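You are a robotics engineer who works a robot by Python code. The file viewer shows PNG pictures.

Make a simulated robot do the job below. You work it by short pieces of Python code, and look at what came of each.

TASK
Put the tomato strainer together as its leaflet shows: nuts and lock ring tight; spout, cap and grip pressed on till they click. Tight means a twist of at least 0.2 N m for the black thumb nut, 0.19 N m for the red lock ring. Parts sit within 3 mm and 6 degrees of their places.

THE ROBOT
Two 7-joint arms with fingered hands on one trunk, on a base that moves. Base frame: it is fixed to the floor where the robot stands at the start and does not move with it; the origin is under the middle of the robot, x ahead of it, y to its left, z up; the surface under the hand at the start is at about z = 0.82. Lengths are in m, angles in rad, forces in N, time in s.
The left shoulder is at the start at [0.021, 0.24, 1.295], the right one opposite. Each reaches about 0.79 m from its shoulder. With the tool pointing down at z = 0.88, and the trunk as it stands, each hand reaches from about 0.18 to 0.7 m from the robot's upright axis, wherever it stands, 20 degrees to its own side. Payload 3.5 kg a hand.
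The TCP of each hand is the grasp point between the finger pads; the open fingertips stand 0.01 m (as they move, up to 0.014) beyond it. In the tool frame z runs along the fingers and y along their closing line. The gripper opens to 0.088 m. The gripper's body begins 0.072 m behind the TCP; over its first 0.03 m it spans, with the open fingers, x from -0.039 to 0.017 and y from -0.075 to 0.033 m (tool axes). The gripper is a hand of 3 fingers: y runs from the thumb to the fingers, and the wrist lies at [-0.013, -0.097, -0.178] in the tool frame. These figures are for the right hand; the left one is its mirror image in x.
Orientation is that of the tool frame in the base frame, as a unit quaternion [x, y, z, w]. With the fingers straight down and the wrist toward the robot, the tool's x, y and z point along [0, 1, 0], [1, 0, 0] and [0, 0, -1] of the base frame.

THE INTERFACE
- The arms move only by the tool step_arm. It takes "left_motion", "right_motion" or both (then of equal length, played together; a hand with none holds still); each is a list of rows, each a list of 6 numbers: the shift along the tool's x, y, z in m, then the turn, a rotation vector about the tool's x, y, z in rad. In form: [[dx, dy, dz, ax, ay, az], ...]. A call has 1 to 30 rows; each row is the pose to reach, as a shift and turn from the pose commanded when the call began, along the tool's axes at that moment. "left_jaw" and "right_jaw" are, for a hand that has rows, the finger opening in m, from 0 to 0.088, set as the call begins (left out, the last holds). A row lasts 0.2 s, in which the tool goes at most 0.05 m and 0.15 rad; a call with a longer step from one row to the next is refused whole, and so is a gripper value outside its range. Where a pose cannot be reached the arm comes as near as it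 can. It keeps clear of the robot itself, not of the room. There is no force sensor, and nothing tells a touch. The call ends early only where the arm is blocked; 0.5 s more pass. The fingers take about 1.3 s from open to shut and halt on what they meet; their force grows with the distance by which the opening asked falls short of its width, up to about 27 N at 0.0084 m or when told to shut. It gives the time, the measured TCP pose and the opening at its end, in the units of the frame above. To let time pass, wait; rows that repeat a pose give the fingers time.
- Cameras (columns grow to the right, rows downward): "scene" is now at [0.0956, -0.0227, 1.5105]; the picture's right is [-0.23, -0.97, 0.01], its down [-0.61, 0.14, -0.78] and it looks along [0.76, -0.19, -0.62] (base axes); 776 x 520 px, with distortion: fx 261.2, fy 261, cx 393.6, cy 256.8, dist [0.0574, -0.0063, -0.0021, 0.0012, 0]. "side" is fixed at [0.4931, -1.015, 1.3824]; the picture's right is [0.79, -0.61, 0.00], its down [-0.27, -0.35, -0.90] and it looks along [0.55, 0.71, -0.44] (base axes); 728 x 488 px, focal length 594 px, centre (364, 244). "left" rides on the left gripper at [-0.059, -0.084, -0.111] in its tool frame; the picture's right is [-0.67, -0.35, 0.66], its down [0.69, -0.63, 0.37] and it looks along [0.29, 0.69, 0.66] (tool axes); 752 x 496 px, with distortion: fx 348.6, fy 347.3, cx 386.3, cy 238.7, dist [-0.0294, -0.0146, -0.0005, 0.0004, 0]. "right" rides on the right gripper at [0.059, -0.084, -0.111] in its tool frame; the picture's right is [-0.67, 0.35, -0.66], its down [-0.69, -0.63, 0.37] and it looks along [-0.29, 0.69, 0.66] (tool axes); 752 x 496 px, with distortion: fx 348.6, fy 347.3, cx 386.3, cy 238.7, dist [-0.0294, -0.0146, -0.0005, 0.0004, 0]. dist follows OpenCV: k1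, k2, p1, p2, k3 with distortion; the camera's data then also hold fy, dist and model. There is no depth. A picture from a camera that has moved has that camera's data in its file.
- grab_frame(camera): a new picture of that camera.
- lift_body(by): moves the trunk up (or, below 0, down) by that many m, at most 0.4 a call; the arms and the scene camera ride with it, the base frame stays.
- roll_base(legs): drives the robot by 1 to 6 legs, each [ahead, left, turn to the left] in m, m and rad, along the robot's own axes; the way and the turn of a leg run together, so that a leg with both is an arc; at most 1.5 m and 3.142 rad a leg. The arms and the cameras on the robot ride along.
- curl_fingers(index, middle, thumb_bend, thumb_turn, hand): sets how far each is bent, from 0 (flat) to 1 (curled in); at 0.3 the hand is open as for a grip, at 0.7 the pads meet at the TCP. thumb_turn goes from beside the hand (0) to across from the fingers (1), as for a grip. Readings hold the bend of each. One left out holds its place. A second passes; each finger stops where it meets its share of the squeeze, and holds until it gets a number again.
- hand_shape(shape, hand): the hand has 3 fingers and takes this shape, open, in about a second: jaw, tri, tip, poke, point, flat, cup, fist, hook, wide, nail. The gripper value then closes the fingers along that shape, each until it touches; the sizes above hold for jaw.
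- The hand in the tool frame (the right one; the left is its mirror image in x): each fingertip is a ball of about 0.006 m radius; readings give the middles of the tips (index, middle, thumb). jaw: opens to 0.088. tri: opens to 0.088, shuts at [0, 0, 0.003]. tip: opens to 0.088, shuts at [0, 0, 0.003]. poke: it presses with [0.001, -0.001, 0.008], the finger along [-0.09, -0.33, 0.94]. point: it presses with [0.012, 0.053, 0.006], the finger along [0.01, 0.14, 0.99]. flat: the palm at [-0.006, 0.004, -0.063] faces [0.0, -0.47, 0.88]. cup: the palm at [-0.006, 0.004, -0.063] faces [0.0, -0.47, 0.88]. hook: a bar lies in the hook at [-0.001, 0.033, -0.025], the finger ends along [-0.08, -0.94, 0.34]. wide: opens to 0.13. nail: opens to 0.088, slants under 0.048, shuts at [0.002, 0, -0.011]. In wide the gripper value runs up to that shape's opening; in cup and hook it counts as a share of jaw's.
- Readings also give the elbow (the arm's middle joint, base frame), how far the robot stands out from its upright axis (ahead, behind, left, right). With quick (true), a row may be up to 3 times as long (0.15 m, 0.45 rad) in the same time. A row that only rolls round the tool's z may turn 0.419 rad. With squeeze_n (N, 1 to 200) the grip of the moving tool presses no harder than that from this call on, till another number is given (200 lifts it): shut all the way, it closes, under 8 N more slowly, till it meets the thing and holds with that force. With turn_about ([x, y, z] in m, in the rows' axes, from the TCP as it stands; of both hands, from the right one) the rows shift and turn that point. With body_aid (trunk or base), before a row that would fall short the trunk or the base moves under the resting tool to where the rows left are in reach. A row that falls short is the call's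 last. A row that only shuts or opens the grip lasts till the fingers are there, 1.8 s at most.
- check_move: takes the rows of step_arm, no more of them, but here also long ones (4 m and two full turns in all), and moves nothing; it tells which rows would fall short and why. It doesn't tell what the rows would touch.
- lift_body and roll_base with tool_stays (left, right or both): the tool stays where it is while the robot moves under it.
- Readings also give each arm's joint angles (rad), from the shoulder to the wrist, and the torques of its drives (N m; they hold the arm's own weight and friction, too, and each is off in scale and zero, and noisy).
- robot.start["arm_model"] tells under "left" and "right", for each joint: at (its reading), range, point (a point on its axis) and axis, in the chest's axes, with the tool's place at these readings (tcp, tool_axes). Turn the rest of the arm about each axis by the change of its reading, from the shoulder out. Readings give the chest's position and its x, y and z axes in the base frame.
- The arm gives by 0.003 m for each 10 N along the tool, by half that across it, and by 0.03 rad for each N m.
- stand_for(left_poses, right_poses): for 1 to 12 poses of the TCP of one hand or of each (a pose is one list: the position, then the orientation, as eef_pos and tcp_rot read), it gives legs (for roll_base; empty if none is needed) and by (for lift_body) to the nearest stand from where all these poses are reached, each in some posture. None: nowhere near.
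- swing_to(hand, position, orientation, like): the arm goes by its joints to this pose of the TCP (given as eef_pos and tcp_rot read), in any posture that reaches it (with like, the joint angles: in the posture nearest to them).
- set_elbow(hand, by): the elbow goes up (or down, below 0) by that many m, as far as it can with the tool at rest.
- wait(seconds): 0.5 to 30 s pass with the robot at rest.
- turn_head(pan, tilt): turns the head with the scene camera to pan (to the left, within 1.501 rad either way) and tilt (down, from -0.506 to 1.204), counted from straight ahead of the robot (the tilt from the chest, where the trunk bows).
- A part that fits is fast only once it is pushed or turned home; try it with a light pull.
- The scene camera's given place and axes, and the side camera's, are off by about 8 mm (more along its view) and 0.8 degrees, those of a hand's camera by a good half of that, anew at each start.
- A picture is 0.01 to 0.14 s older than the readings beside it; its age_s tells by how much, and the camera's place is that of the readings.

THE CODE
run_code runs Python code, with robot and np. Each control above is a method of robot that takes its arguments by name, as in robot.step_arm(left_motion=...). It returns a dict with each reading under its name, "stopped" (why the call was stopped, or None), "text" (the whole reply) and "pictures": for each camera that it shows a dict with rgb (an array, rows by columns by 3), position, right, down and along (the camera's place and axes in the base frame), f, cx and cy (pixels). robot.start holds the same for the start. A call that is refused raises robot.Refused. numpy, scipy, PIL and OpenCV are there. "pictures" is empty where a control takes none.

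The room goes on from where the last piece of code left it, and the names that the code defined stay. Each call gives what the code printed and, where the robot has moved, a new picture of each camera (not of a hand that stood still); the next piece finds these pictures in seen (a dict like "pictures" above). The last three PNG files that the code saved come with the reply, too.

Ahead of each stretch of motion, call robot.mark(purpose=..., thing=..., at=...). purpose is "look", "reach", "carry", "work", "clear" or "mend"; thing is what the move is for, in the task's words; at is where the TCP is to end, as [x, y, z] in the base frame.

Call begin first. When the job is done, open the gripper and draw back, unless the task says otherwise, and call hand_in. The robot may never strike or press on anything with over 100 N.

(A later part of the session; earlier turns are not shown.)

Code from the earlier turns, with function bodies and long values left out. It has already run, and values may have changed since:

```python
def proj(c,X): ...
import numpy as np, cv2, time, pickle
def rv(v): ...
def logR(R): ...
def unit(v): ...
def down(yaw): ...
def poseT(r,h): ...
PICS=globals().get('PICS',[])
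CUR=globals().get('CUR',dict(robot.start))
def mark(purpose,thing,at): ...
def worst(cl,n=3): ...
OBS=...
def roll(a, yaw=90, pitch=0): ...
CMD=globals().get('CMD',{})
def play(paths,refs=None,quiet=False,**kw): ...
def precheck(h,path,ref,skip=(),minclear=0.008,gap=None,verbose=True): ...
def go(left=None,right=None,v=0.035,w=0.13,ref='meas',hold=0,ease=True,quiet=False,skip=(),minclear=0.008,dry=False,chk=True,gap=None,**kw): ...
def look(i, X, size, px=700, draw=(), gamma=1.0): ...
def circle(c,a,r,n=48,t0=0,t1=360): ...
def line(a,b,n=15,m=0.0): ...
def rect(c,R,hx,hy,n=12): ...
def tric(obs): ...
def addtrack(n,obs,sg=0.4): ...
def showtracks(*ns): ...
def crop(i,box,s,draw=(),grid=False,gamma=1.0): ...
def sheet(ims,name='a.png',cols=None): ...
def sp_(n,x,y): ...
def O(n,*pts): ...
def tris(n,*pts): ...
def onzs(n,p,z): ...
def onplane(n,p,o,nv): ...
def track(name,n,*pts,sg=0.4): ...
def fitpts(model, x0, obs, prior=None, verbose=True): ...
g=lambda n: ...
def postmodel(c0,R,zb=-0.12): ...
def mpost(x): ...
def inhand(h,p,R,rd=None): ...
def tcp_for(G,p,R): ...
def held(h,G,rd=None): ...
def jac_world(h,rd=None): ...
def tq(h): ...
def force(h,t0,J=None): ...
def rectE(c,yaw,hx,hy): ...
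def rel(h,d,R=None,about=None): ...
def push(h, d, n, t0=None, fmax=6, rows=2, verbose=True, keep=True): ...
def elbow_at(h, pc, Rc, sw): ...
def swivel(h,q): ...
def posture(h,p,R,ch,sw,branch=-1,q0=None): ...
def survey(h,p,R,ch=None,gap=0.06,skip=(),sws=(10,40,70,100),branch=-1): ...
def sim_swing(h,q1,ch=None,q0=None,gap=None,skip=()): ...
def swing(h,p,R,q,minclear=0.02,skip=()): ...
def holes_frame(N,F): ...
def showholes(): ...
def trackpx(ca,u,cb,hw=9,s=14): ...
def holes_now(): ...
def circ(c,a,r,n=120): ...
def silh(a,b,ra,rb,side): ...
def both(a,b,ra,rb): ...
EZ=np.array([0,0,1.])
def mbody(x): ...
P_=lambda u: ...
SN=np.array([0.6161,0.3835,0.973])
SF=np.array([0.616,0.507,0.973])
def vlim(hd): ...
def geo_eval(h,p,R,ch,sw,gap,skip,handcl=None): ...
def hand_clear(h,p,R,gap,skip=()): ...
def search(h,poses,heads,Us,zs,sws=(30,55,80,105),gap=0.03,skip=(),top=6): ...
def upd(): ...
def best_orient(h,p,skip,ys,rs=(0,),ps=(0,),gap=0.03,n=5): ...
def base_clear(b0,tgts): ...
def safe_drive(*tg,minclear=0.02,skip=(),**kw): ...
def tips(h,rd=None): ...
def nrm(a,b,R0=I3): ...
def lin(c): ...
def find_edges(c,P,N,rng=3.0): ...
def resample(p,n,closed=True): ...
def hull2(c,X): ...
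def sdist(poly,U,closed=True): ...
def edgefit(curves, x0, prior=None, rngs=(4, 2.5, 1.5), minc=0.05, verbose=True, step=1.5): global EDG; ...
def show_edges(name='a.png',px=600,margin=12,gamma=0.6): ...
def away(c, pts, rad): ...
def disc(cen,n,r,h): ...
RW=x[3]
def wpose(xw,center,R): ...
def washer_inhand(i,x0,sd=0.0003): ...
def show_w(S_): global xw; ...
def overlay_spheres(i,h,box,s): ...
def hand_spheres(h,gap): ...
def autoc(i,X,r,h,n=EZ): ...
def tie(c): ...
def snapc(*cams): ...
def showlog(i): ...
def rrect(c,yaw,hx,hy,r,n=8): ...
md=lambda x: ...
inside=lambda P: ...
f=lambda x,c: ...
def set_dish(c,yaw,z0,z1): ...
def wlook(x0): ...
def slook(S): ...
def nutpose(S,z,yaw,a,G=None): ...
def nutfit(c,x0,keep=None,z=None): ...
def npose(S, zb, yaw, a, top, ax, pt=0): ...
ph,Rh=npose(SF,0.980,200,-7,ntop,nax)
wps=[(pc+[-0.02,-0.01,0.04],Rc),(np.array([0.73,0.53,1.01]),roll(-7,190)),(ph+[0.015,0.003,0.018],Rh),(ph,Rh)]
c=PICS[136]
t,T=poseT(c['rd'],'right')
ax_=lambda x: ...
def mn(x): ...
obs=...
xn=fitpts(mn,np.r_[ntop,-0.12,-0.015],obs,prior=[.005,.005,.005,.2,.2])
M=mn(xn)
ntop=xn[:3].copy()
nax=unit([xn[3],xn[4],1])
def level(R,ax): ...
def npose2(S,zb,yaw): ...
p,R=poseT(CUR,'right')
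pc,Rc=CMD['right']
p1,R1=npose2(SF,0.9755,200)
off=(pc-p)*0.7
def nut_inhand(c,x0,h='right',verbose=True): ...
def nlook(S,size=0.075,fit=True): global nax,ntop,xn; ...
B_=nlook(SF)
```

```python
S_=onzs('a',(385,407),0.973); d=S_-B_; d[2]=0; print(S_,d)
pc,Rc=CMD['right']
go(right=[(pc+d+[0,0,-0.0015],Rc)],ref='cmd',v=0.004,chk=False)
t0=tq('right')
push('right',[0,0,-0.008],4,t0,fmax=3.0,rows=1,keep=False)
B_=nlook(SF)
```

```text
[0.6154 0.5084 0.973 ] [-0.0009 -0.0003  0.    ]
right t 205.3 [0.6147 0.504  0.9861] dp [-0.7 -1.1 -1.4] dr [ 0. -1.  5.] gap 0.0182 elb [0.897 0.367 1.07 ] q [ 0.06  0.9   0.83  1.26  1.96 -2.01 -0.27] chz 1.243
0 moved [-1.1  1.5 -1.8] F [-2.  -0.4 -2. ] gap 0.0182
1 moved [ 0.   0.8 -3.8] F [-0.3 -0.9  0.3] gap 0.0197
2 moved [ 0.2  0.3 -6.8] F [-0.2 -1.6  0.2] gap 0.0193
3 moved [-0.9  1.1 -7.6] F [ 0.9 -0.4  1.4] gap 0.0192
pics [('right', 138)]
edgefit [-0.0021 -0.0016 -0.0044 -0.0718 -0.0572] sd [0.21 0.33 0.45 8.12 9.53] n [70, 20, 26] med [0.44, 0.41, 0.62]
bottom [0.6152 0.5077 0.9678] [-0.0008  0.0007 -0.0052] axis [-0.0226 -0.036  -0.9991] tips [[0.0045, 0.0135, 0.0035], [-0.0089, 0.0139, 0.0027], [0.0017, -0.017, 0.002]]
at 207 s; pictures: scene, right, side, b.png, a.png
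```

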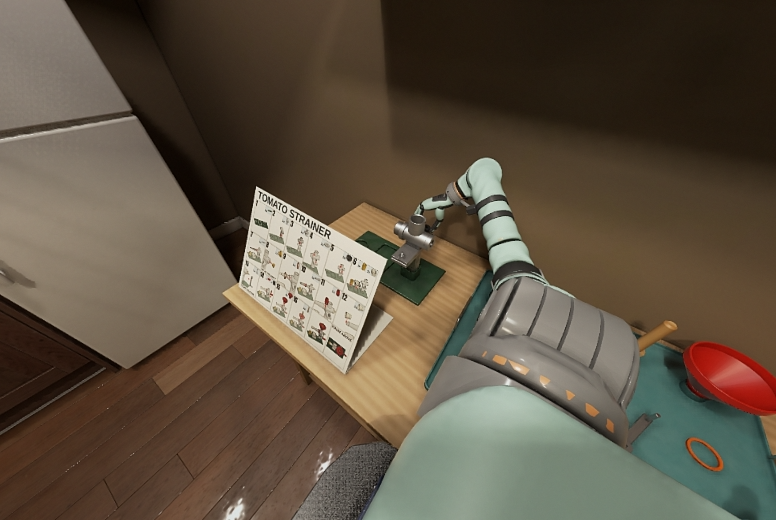

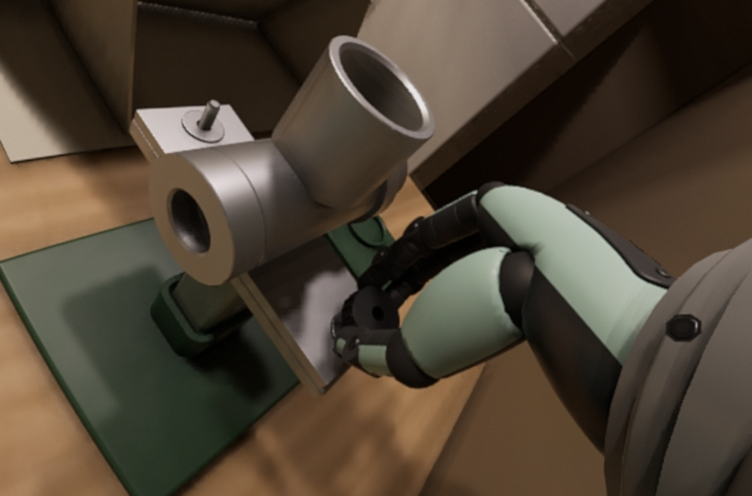

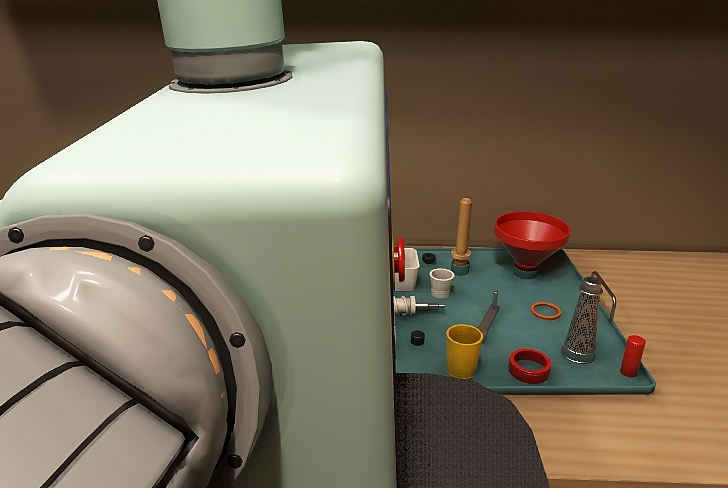

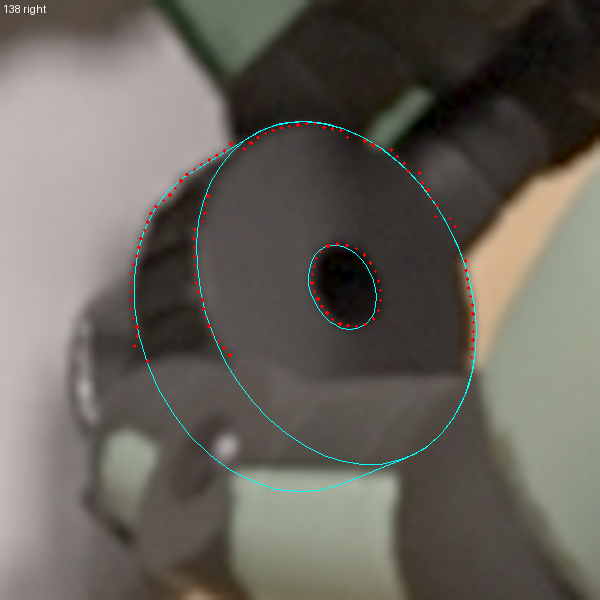

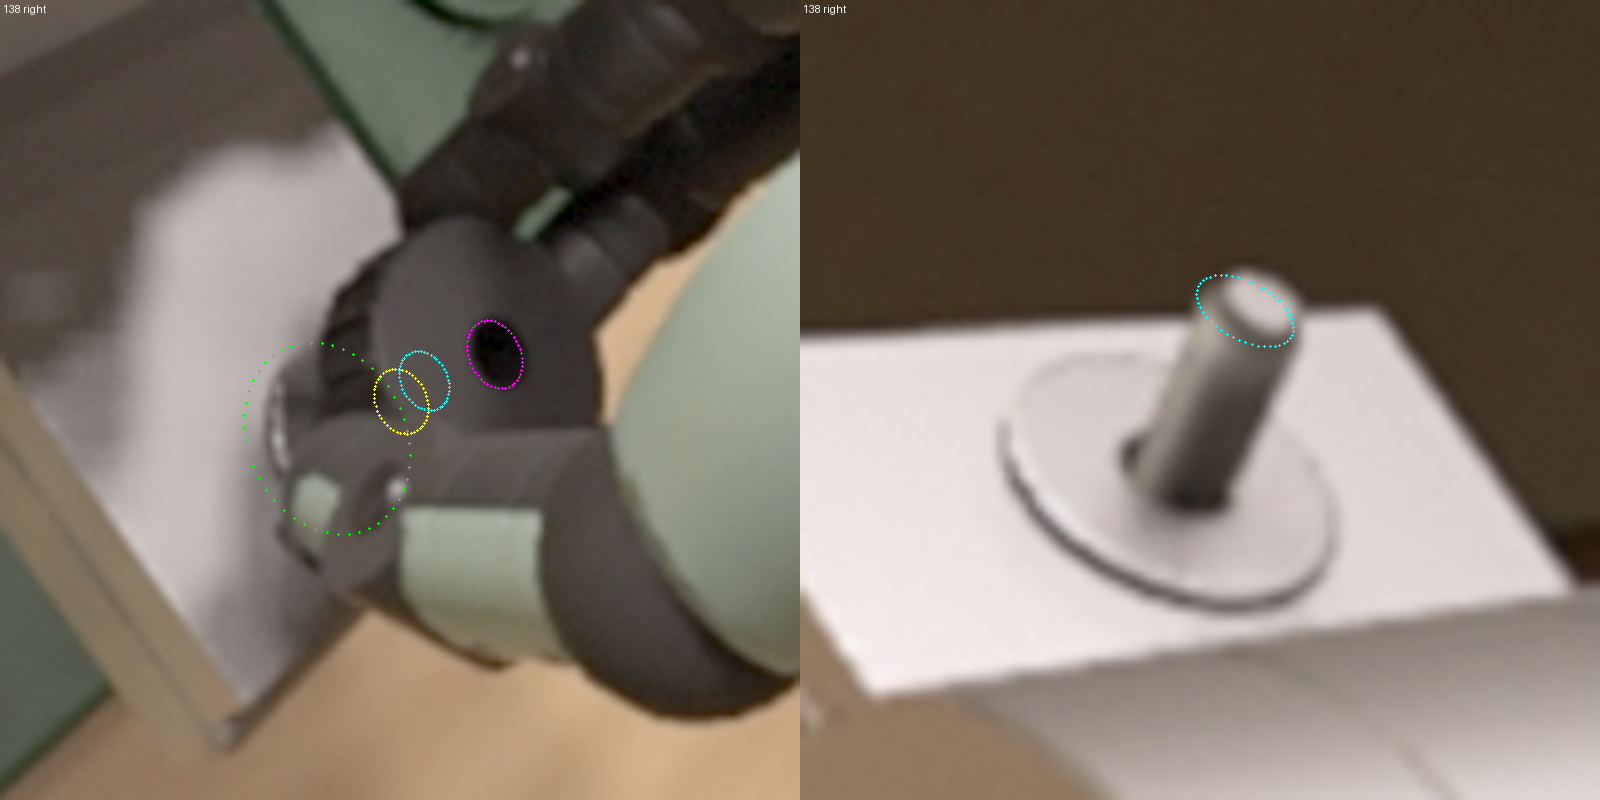

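```python
push('right',[0,0,-0.012],6,t0,fmax=2.8,rows=1,keep=False)
B_=nlook(SF)
```

```text
0 moved [ 0.1 -1.7 -3.7] F [ 0.4 -1.4  1.7] gap 0.0195
1 moved [ 0.  -1.6 -4. ] F [-0.7 -0.7 -0.2] gap 0.0195
2 moved [ 1.3  0.  -4.1] F [ 0.4 -2.6 -3.4] gap 0.0198
pics [('right', 139)]
edgefit [-0.0033 -0.0009 -0.0047 -0.0609 -0.07  ] sd [0.25 0.41 0.52 7.45 8.99] n [66, 20, 13] med [0.33, 0.1, 0.5]
bottom [0.6154 0.5064 0.9626] [-0.0006 -0.0006 -0.0104] axis [-0.0067 -0.0389 -0.9992] tips [[0.0047, 0.0125, 0.0029], [-0.0089, 0.0139, 0.0027], [-0.0001, -0.017, 0.0014]]
at 209 s; pictures: scene, right, side, b.png, a.png
```

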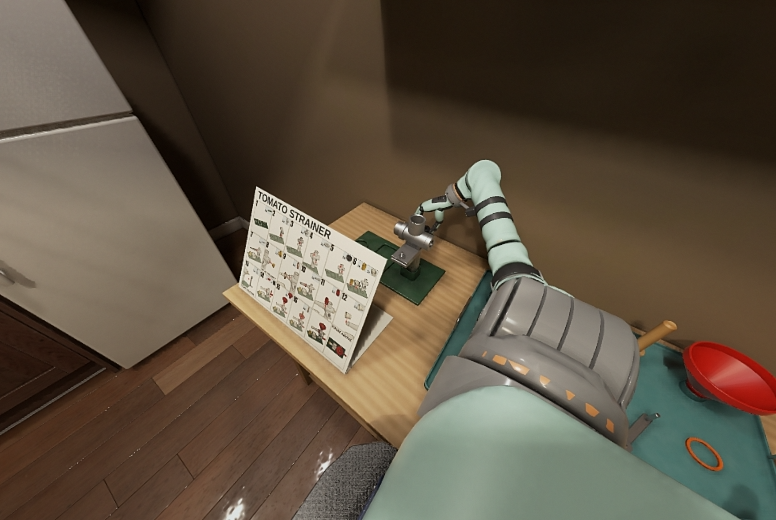

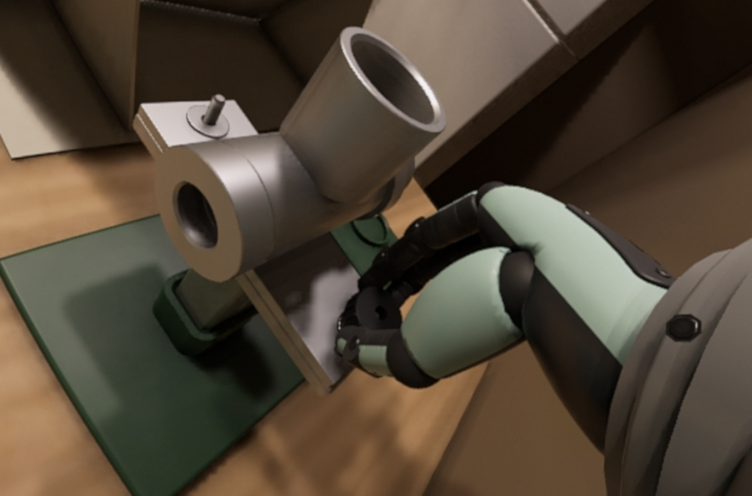

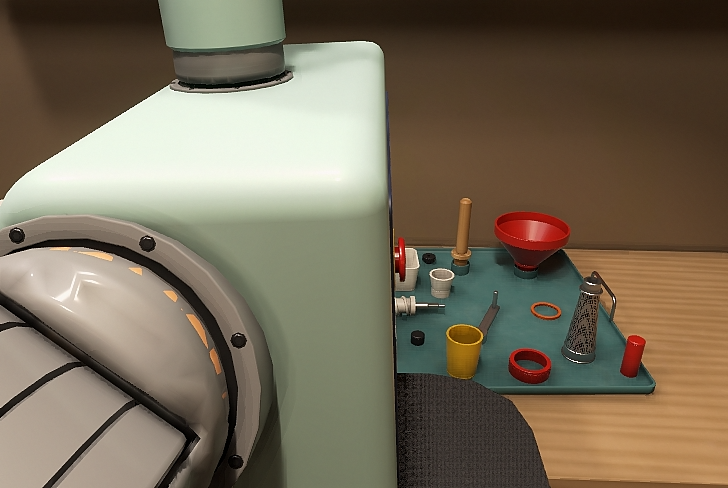

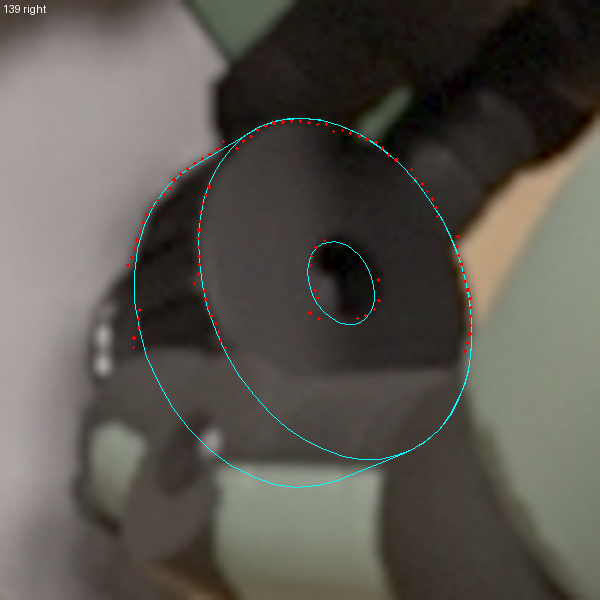

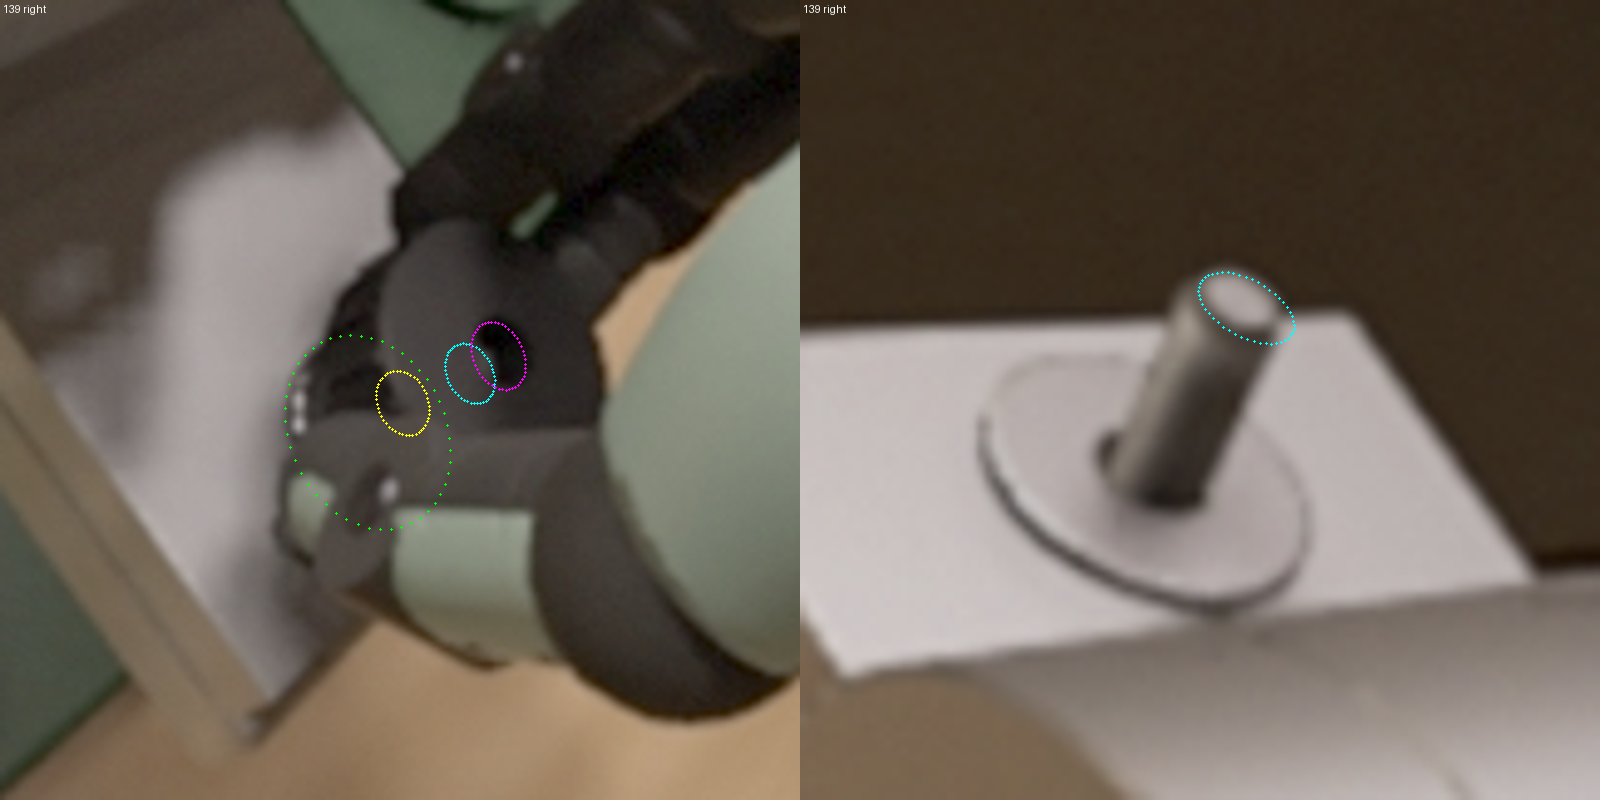

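```python
def yaw_of(R): return np.degrees(np.arctan2(R[1,1],R[0,1]))%360
def twist(h,cen,axis,deg,dz=0,step=7.5,end_shift=(0,0,0)):
    p,R=CMD[h]; n=int(np.ceil(abs(deg)/step)); inc=np.ones(n+1); inc[0]=inc[-1]=0.5; s=np.cumsum(inc)/inc.sum()
    return [(cen+rv(unit(axis)*np.radians(deg*k))@(p-cen)+(unit(axis)*dz+np.array(end_shift))*k,rv(unit(axis)*np.radians(deg*k))@R) for k in s]
pc,Rc=CMD['right']; cen=pc+Rc@(ntop+0.004*nax); print(cen,SF,yaw_of(Rc))
mark('work','black thumb nut',pc)
path=twist('right',cen,EZ,-72,dz=-0.0005,end_shift=np.r_[(SF-cen)[:2]*0.5,0])
precheck('right',path,CMD['right'],skip=('postP',),minclear=0.003)
play({'right':path})
B_=nlook(SF)
```

```text
[0.6153 0.5089 0.9737] [0.616 0.507 0.973] 199.74300803823556
right n 11 err 0.0000 margin j4 0.67 | q [ 0.01  0.57  0.79  1.84  0.88 -1.74  0.89] elb [0.911 0.295 0.997] | hNeck/thumb 6 hTube/thumb 9 hCollar/finger 16 postS/thumb 35
right t 211.3 [0.6111 0.5051 0.9731] dp [-1.1 -1.6  0.1] dr [-0. -2.  2.] gap 0.0205 elb [0.903 0.291 0.994] q [ 0.03  0.55  0.81  1.85  0.87 -1.77  0.87] chz 1.243
pics [('right', 140)]
edgefit [-0.0039 -0.0009 -0.0047 -0.0618 -0.0853] sd [  2.22   1.5    1.03 126.4  146.15] n [2, 1, 0] med [0.17, 0.01]
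bottom [0.6159 0.5075 0.9636] [-0.0001  0.0005 -0.0094] axis [-0.0294 -0.0172 -0.9994] tips [[0.0047, 0.0125, 0.0029], [-0.0068, 0.0147, 0.0027], [0.0005, -0.0159, 0.0022]]
at 211 s; pictures: scene, right, side, b.png, a.png
```

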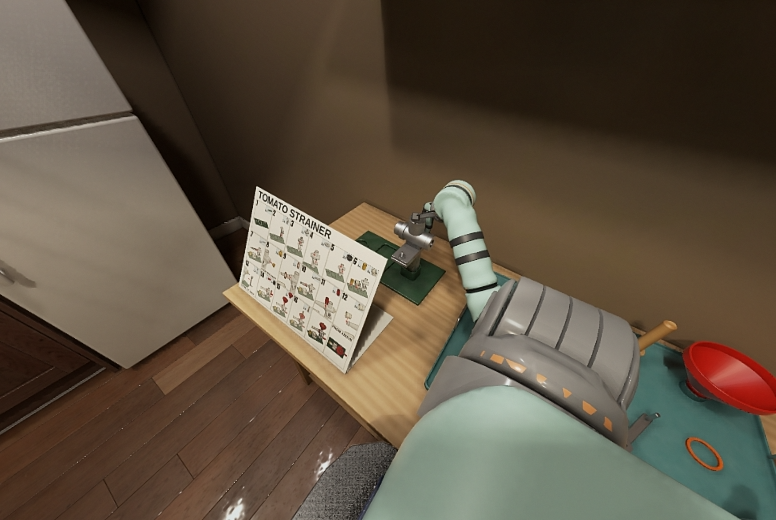

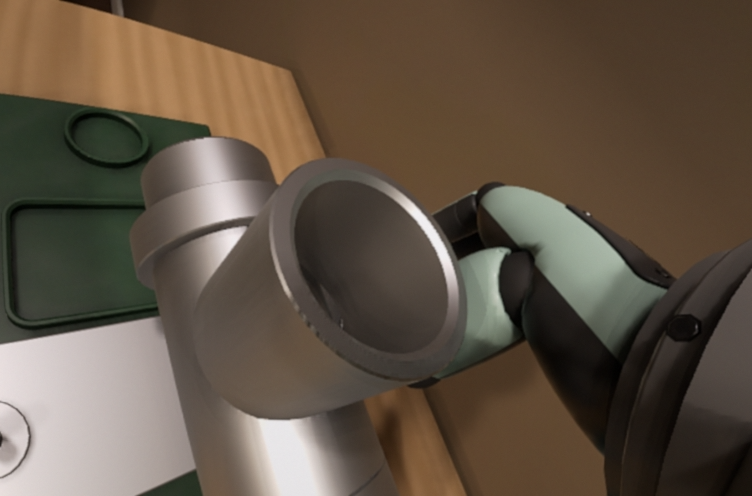

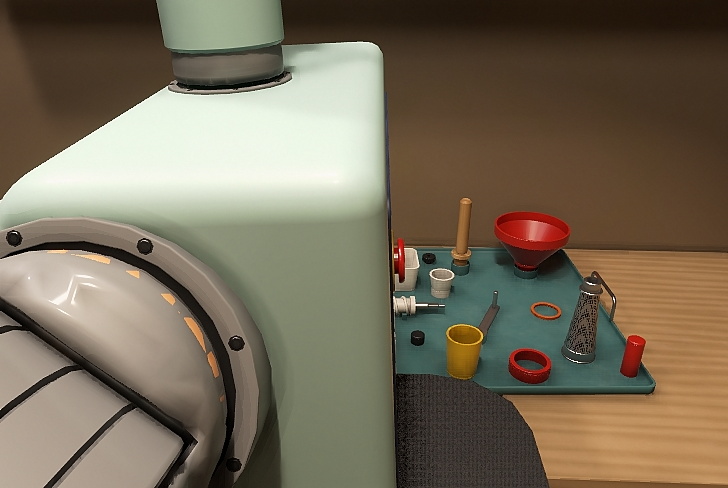

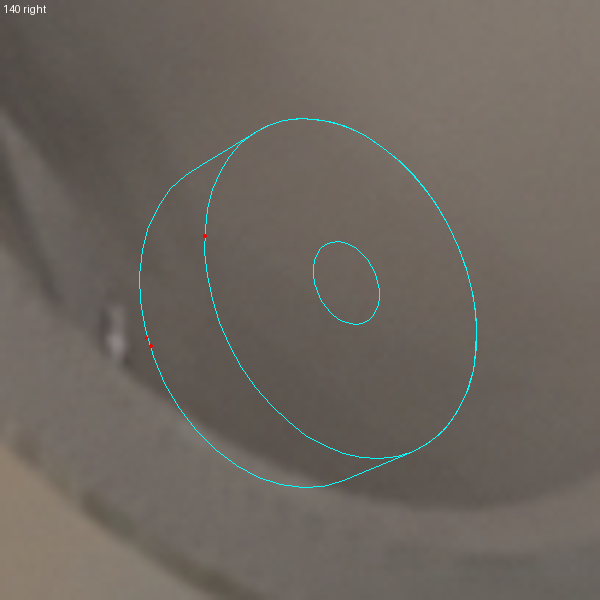

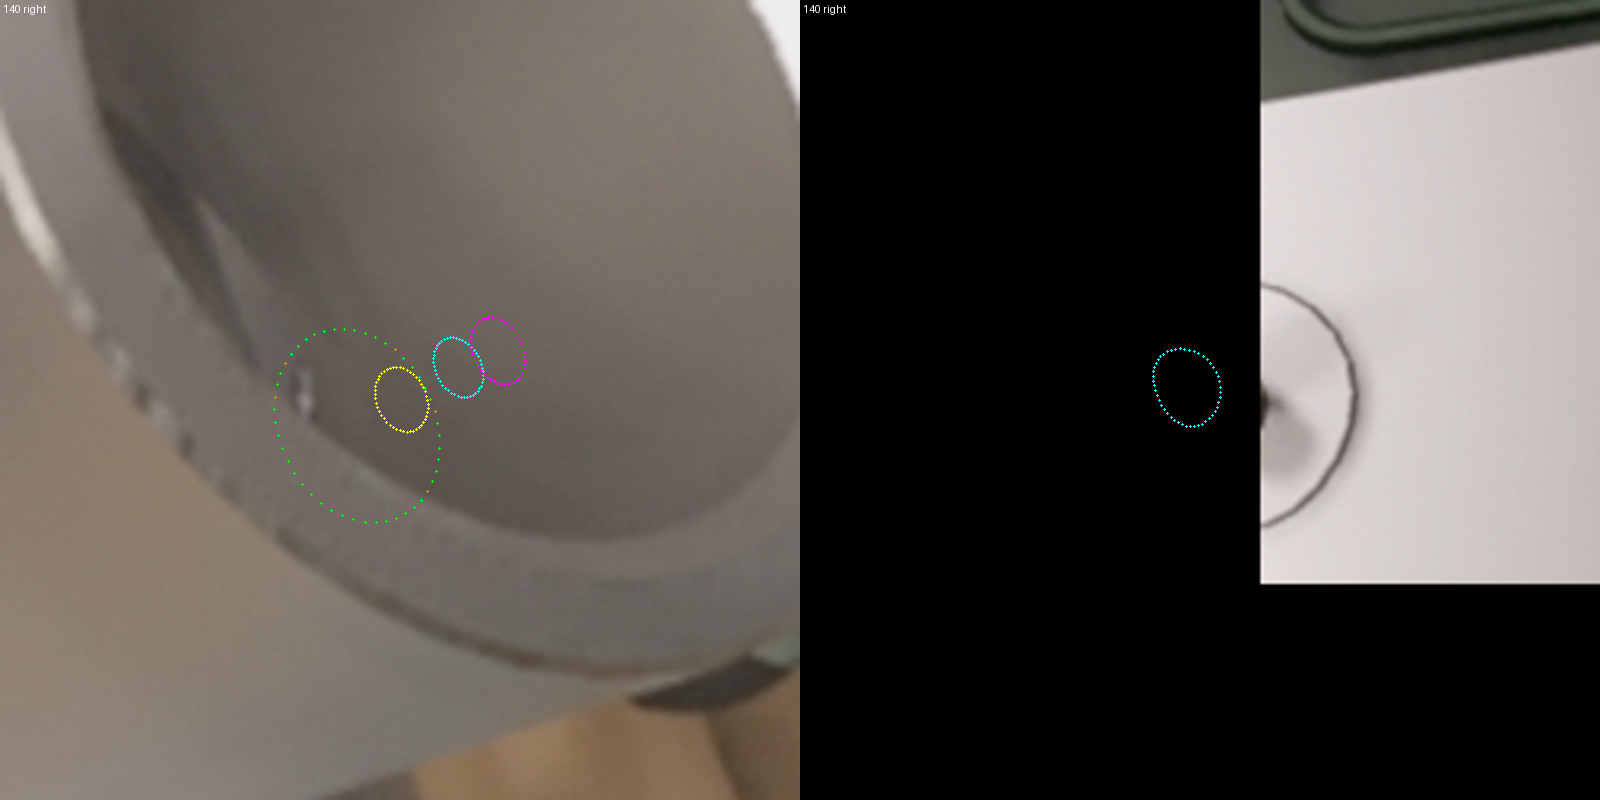

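```python
NG=np.array([-0.0014,-0.0004,0.003])
def back_path(S,zr,yaw1,a,step=8.3,h='right'):
    p0,R0=CMD[h]; y0=yaw_of(R0); p1,R1=nutpose(S,zr,y0,a); dp=p0-p1; dR=logR(R0@R1.T)
    n=int(np.ceil(abs(yaw1-y0)/step)); inc=np.ones(n+1); inc[0]=inc[-1]=0.5; s=np.cumsum(inc)/inc.sum(); out=[]
    for k in s:
        p,R=nutpose(S,zr,y0+(yaw1-y0)*k,a); f=max(0,1-1.5*k); out.append((p+dp*f,rv(dR*f)@R))
    return out
path=[CMD['right']]*2+back_path(SF,0.9725,208,-8,step=7.8)
precheck('right',path,CMD['right'],skip=('postP',),minclear=0.002,gap=0.033)
play({'right':path},right_jaw=0.033)
def nutz(S,z0,show=True):
    c,=snapc('right'); i=c['id']; top=lambda x:np.array([x[0],x[1],x[2]])
    u0=proj(c,np.r_[S[:2],z0]); k=lambda P:P[:,1]<u0[1]+18; k2=lambda P:(P[:,1]<u0[1]+15)&(P[:,0]<u0[0]-12)&(P[:,1]>u0[1]-16)
    x=edgefit([(i,lambda x,c:hull2(c,disc(top(x),EZ,0.0131,0.008)),k),(i,lambda x,c:proj(c,circle(top(x),EZ,0.0131,48)),k2)],[S[0],S[1],z0],prior=[.0004,.0004,.003],rngs=(4,2,1.5),minc=0.03)
    p,R=poseT(CUR,'right'); print('rim in tool',R.T@(x-[0,0,0.004]-p))
    if show: sheet([look(c,x,0.055,800,gamma=0.5),look(c,x,0.055,800,draw=[circle(x,EZ,0.0131),circle(S,EZ,0.0028),circle(np.r_[S[:2],0.9572],EZ,RW)],gamma=0.5)],'a.png')
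    return x
x=nutz(SF,0.9765)
```

```text
right n 14 err 0.0000 margin j4 0.67 | q [ 0.17  0.97  0.73  1.07  2.01 -2.16 -0.33] elb [0.868 0.371 1.091] | hNeck/thumb 6 hTube/thumb 6 hCollar/finger 10 postS/thumb 30
right t 215.3 [0.615  0.506  0.9735] dp [-1.1  0.1 -2.2] dr [-2.  1.  1.] gap 0.0343 elb [0.87  0.372 1.089] q [ 0.16  0.97  0.73  1.09  2.03 -2.15 -0.32] chz 1.242
pics [('right', 141)]
edgefit [0.6153 0.5069 0.9767] sd [0.22 0.05 0.27] n [82, 21] med [0.22, 0.77]
rim in tool [-0.0018 -0.0008 -0.0005]
at 215 s; pictures: scene, right, side, a.png
```

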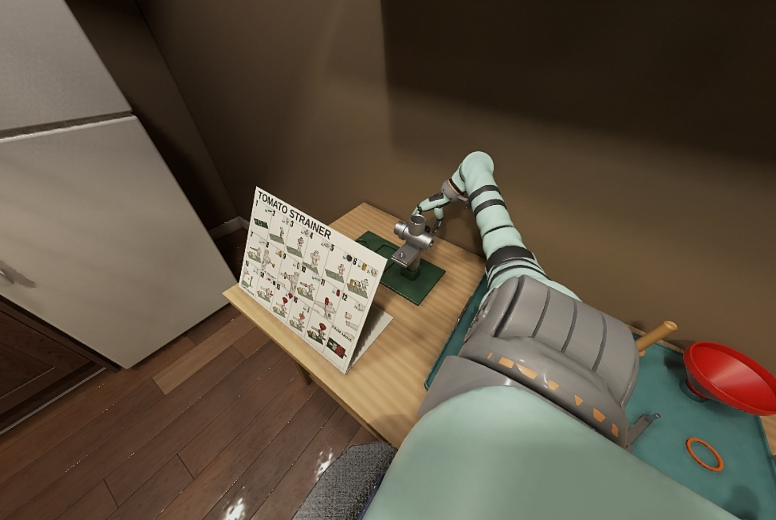

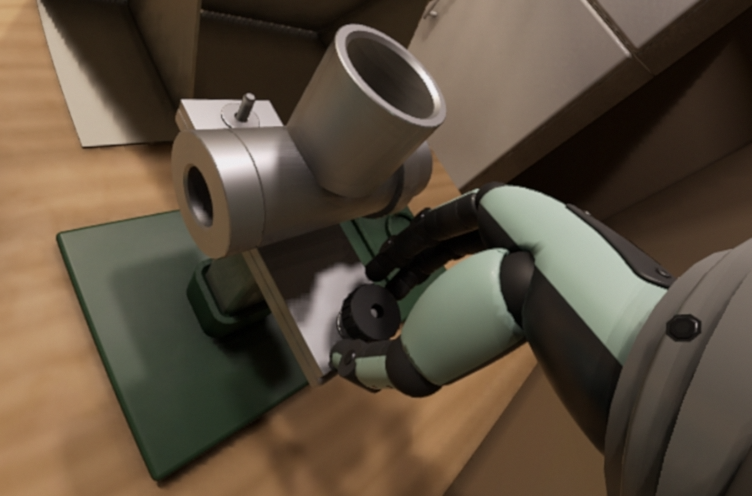

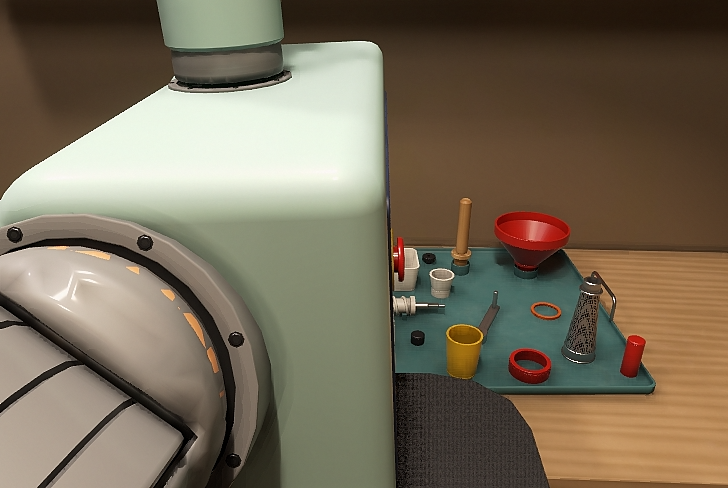

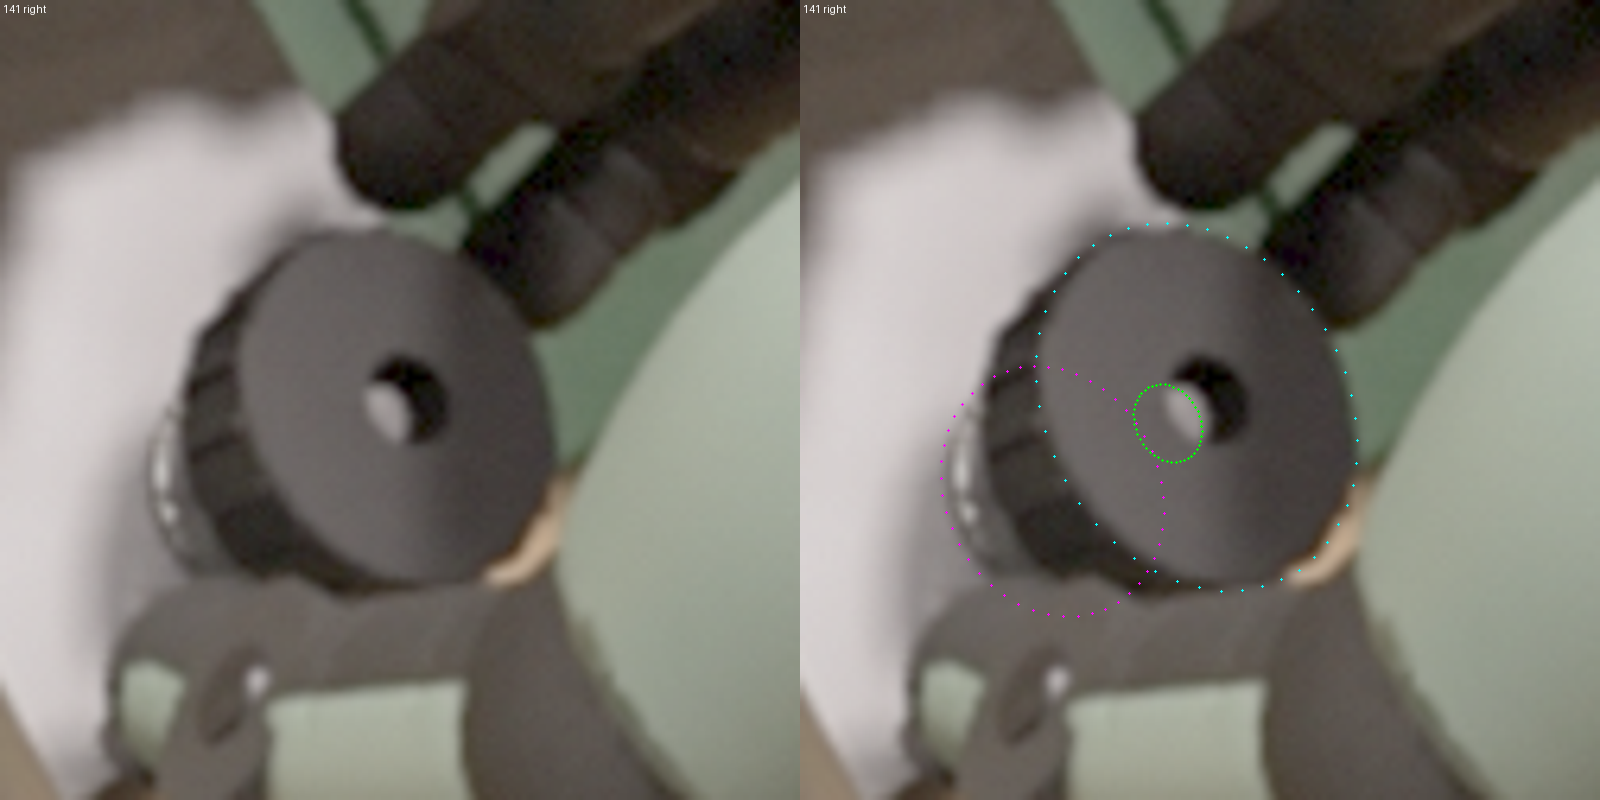

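```python
def stroke(S,zr,y0,y1,a,dz,sq,off=(0,0,0),back=True,step=8.3,opn=0.033):
    off=np.array(off,float); p,R=nutpose(S+off,zr+off[2],y0,a)
    n=int(np.ceil(abs(y1-y0)/step)); inc=np.ones(n+1); inc[0]=inc[-1]=0.5; s=np.cumsum(inc)/inc.sum()
    path=[(p,R)]*3+[nutpose(S+off,zr+off[2]+dz*k,y0+(y1-y0)*k,a) for k in s]
    play({'right':path},right_jaw=0.0,squeeze_n=sq); print('  tips',CUR['right_fingertips'],'tq',CUR['right_joint torques'])
    if back:
        path=[CMD['right']]*2+back_path(S+off,zr+off[2]+dz,y0,a,step=step)
        play({'right':path},right_jaw=opn)
stroke(SF,0.9725,208,124,-8,-0.001,10,off=[0.0005,0,0.002])
x=nutz(SF,0.976)
```

```text
right t 218.7 [0.6141 0.5068 0.9758] dp [-1.4  0.  -0.9] dr [-4.  0. -0.] gap 0.0209 elb [0.913 0.313 1.012] q [ 0.    0.64  0.78  1.81  1.   -1.86  1.06] chz 1.242
  tips [[0.0051, 0.0153, 0.0026], [-0.0101, 0.0147, 0.0022], [-0.0015, -0.0171, 0.0022]] tq [2.9, 9.89, 2.24, 4.16, 0.28, 0.16, -0.01]
right t 222.8 [0.6157 0.5057 0.9744] dp [-0.9 -0.2 -2.3] dr [-1. -8. -5.] gap 0.0328 elb [0.876 0.377 1.094] q [ 0.14  0.98  0.71  1.09  2.04 -2.14 -0.32] chz 1.242
pics [('right', 142)]
edgefit [0.6156 0.508  0.9772] sd [0.25 0.05 0.3 ] n [80, 21] med [0.18, 0.46]
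rim in tool [-0.0015 -0.0006  0.001 ]
at 223 s; pictures: scene, side, a.png
```

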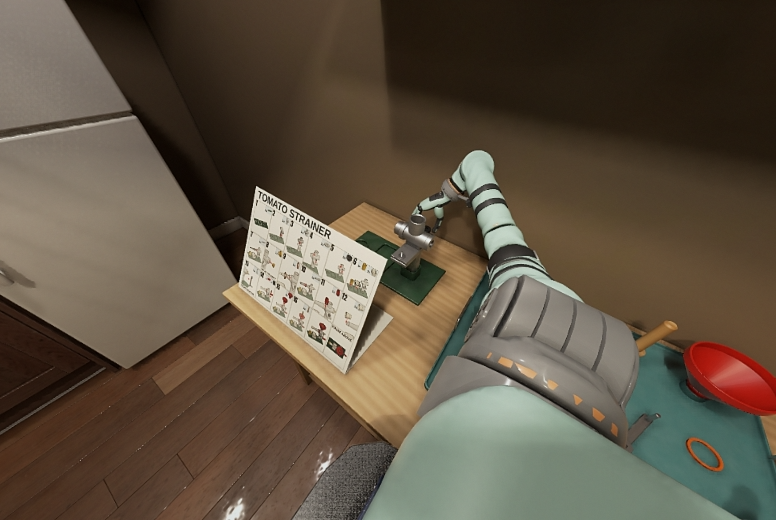

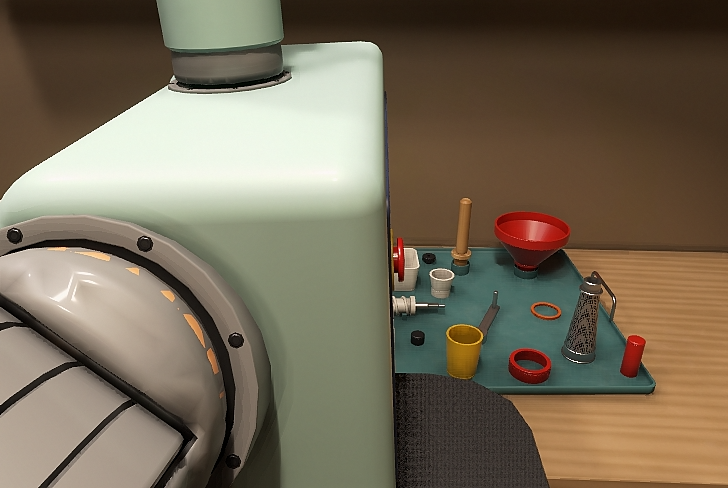

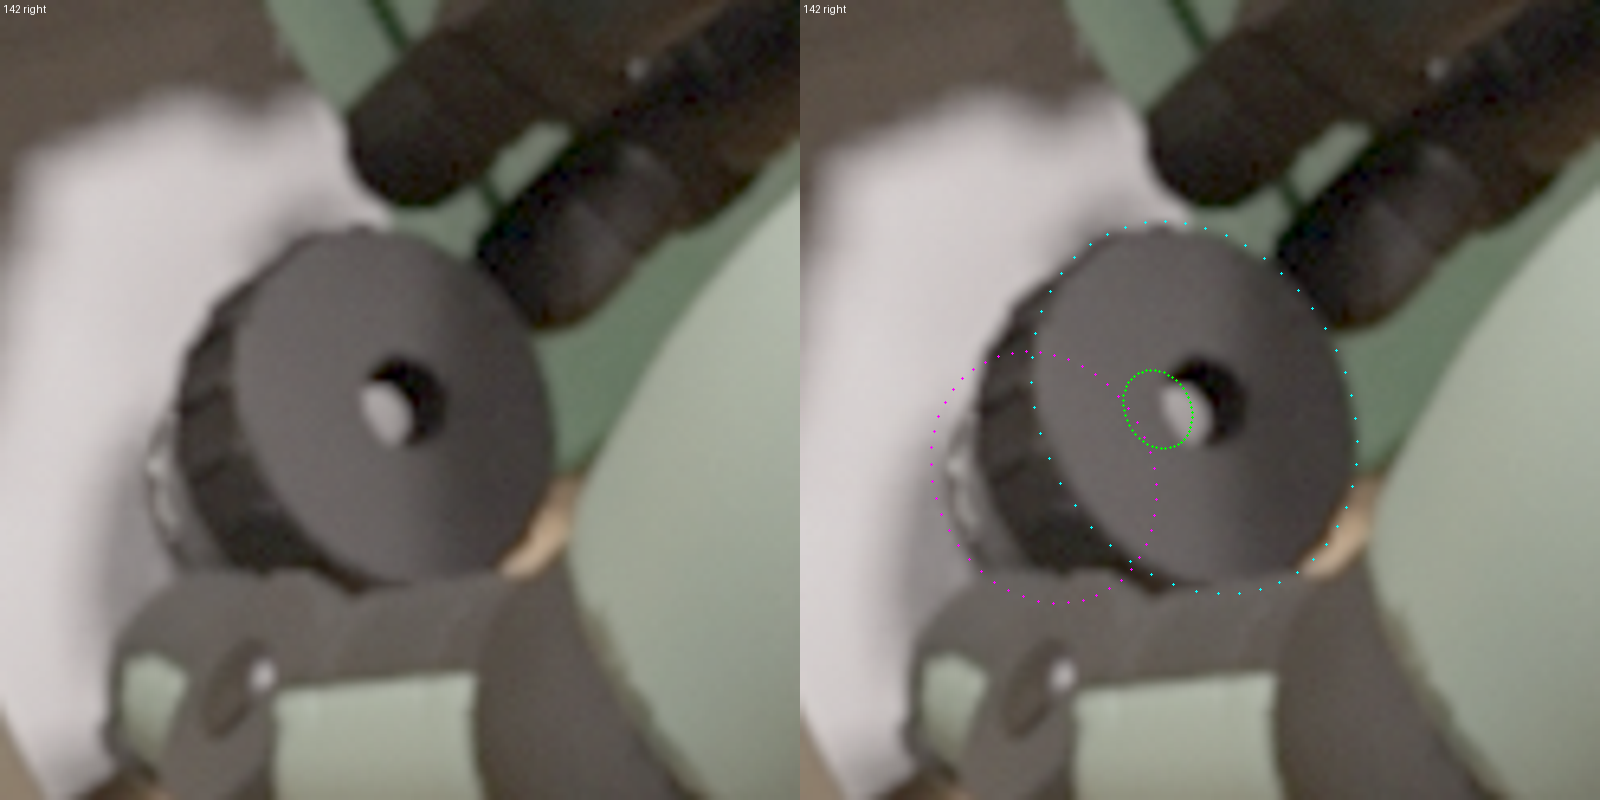

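```python
seq=[141,142]; zr=0.9718
for k in range(3):
    stroke(SF,zr,209,122,-8,-0.0006,10,off=[0.0007,0,0.002]); zr-=0.0006
    x=nutz(SF,zr+0.004,show=False); seq.append(len(PICS)-1); 
def nutsheet(seq,S,zt,cols=None,px=380):
    ims=[]
    for i in seq:
        c=PICS[i]; ims.append(look(c,np.r_[S[:2],zt],0.042,px,gamma=0.5))
    sheet(ims,'a.png',cols)
nutsheet(seq,SF,0.972)
```

```text
right t 226.2 [0.6153 0.5075 0.9756] dp [-0.3  0.7 -0.8] dr [ 1.  2. -6.] gap 0.0152 elb [0.918 0.32  1.015] q [-0.02  0.67  0.75  1.82  0.99 -1.84  1.13] chz 1.242
  tips [[0.0053, 0.0127, 0.0039], [-0.0092, 0.0131, 0.0035], [0.0006, -0.0175, 0.0036]] tq [2.65, 9.69, 3.16, 4.47, -0.13, -0.31, -0.02]
right t 230.1 [0.6148 0.506  0.9738] dp [-2.   0.1 -2.6] dr [-5. -0. -3.] gap 0.0334 elb [0.875 0.377 1.097] q [ 0.13  1.    0.69  1.08  2.07 -2.12 -0.35] chz 1.242
pics [('right', 143)]
edgefit [0.6157 0.5073 0.9747] sd [0.24 0.05 0.29] n [80, 21] med [0.24, 0.46]
rim in tool [-0.002  -0.0012  0.002 ]
right t 234.6 [0.6155 0.508  0.9741] dp [-0.1  1.2 -1.7] dr [ 3.  3. -4.] gap 0.0163 elb [0.927 0.324 1.022] q [-0.05  0.7   0.72  1.81  1.01 -1.81  1.15] chz 1.241
  tips [[0.005, 0.0117, 0.0031], [-0.01, 0.0134, 0.003], [0.0, -0.0168, 0.0016]] tq [1.89, 10.13, 3.42, 3.99, -0.09, -0.22, -0.09]
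right t 238.8 [0.6154 0.5053 0.9744] dp [-1.4 -0.6 -1.4] dr [ 2.  5. -1.] gap 0.0327 elb [0.88  0.382 1.1  ] q [ 0.11  1.02  0.66  1.09  2.09 -2.07 -0.37] chz 1.240
pics [('right', 144)]
edgefit [0.6163 0.5065 0.9762] sd [0.23 0.05 0.28] n [83, 21] med [0.27, 0.52]
rim in tool [-0.002  -0.0015  0.002 ]
right t 243.0 [0.6141 0.5063 0.9734] dp [-1.6 -0.5 -1.8] dr [-0. -2.  0.] gap 0.0152 elb [0.931 0.328 1.026] q [-0.08  0.73  0.7   1.8   1.02 -1.78  1.18] chz 1.242
  tips [[0.005, 0.0121, 0.0037], [-0.01, 0.0137, 0.0033], [0.0005, -0.017, 0.003]] tq [2.1, 9.12, 2.85, 3.37, -0.12, -0.21, -0.01]
right t 247.1 [0.6163 0.5055 0.9737] dp [-0.5 -0.4 -1.5] dr [ 2.  1. -1.] gap 0.0306 elb [0.885 0.382 1.103] q [ 0.1   1.03  0.63  1.08  2.1  -2.05 -0.39] chz 1.241
pics [('right', 145)]
edgefit [0.6166 0.5082 0.9752] sd [0.25 0.06 0.31] n [75, 19] med [0.29, 0.31]
rim in tool [-0.0021 -0.0006  0.002 ]
at 247 s; pictures: scene, side, a.png
```

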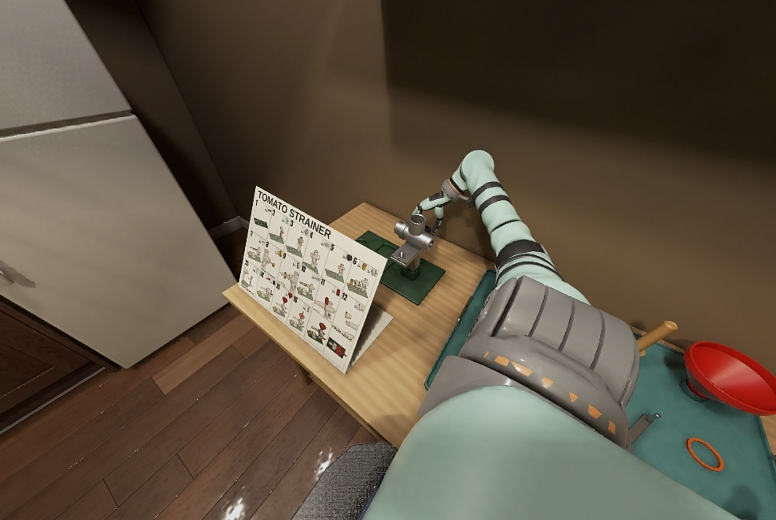

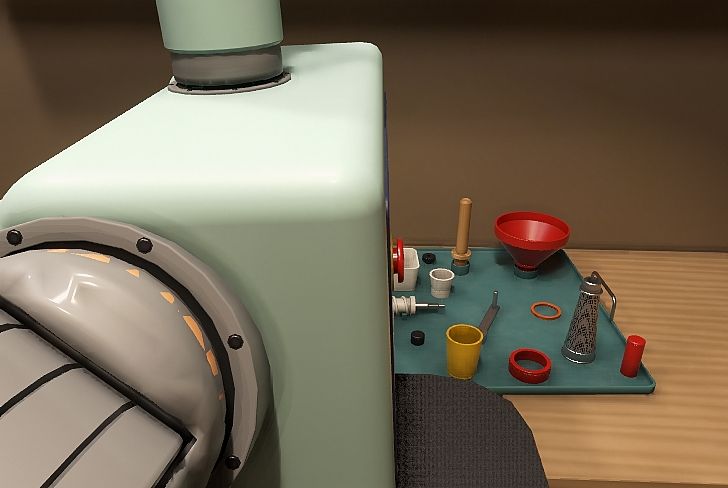

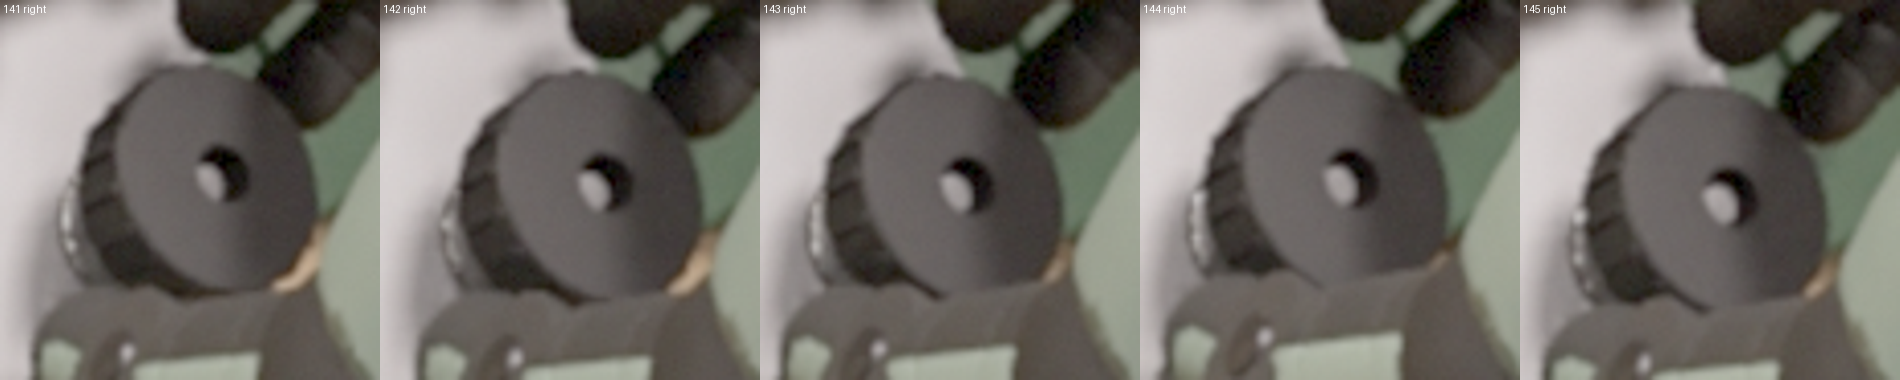

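```python
off=np.array([0.0007,0,0.0015]); zr=0.9700
p,R=nutpose(SF+off,zr+off[2],209,-8)
play({'right':[(p,R)]*3},right_jaw=0.0,squeeze_n=10); print(CUR['right_fingertips'],CUR['right_joint torques'])
c1,=snapc('right')
play({'right':[nutpose(SF+off,zr+off[2],y,-8) for y in(205,198,191,184,180)]}); print(CUR['right_fingertips'],CUR['right_joint torques'])
c2,=snapc('right')
sheet([crop(i,(325,265,425,365),6.3,gamma=0.5) for i in(145,c1['id'],c2['id'])],'a.png')
```

```text
right t 248.4 [0.6155 0.5068 0.9731] dp [-1.3  0.9 -1.6] dr [ 4.  0. -1.] gap 0.0173 elb [0.882 0.383 1.1  ] q [ 0.1   1.03  0.63  1.09  2.09 -2.04 -0.39] chz 1.242
[[0.0045, 0.0115, 0.0038], [-0.0095, 0.0137, 0.0029], [0.0007, -0.0175, 0.0013]] [3.95, 13.28, 3.26, 3.22, 0.17, 0.24, 0.0]
pics [('right', 146)]
right t 249.7 [0.6158 0.5058 0.9729] dp [-0.5 -0.2 -1.8] dr [-5. -2.  6.] gap 0.0167 elb [0.925 0.363 1.073] q [-0.07  0.92  0.74  1.4   1.77 -1.73  0.  ] chz 1.242
[[0.0058, 0.0118, 0.0041], [-0.0083, 0.0158, 0.0031], [0.0003, -0.0163, 0.0018]] [1.27, 11.97, 4.2, 3.38, 0.02, 0.04, -0.04]
pics [('right', 147)]
at 250 s; pictures: scene, right, side, a.png
```

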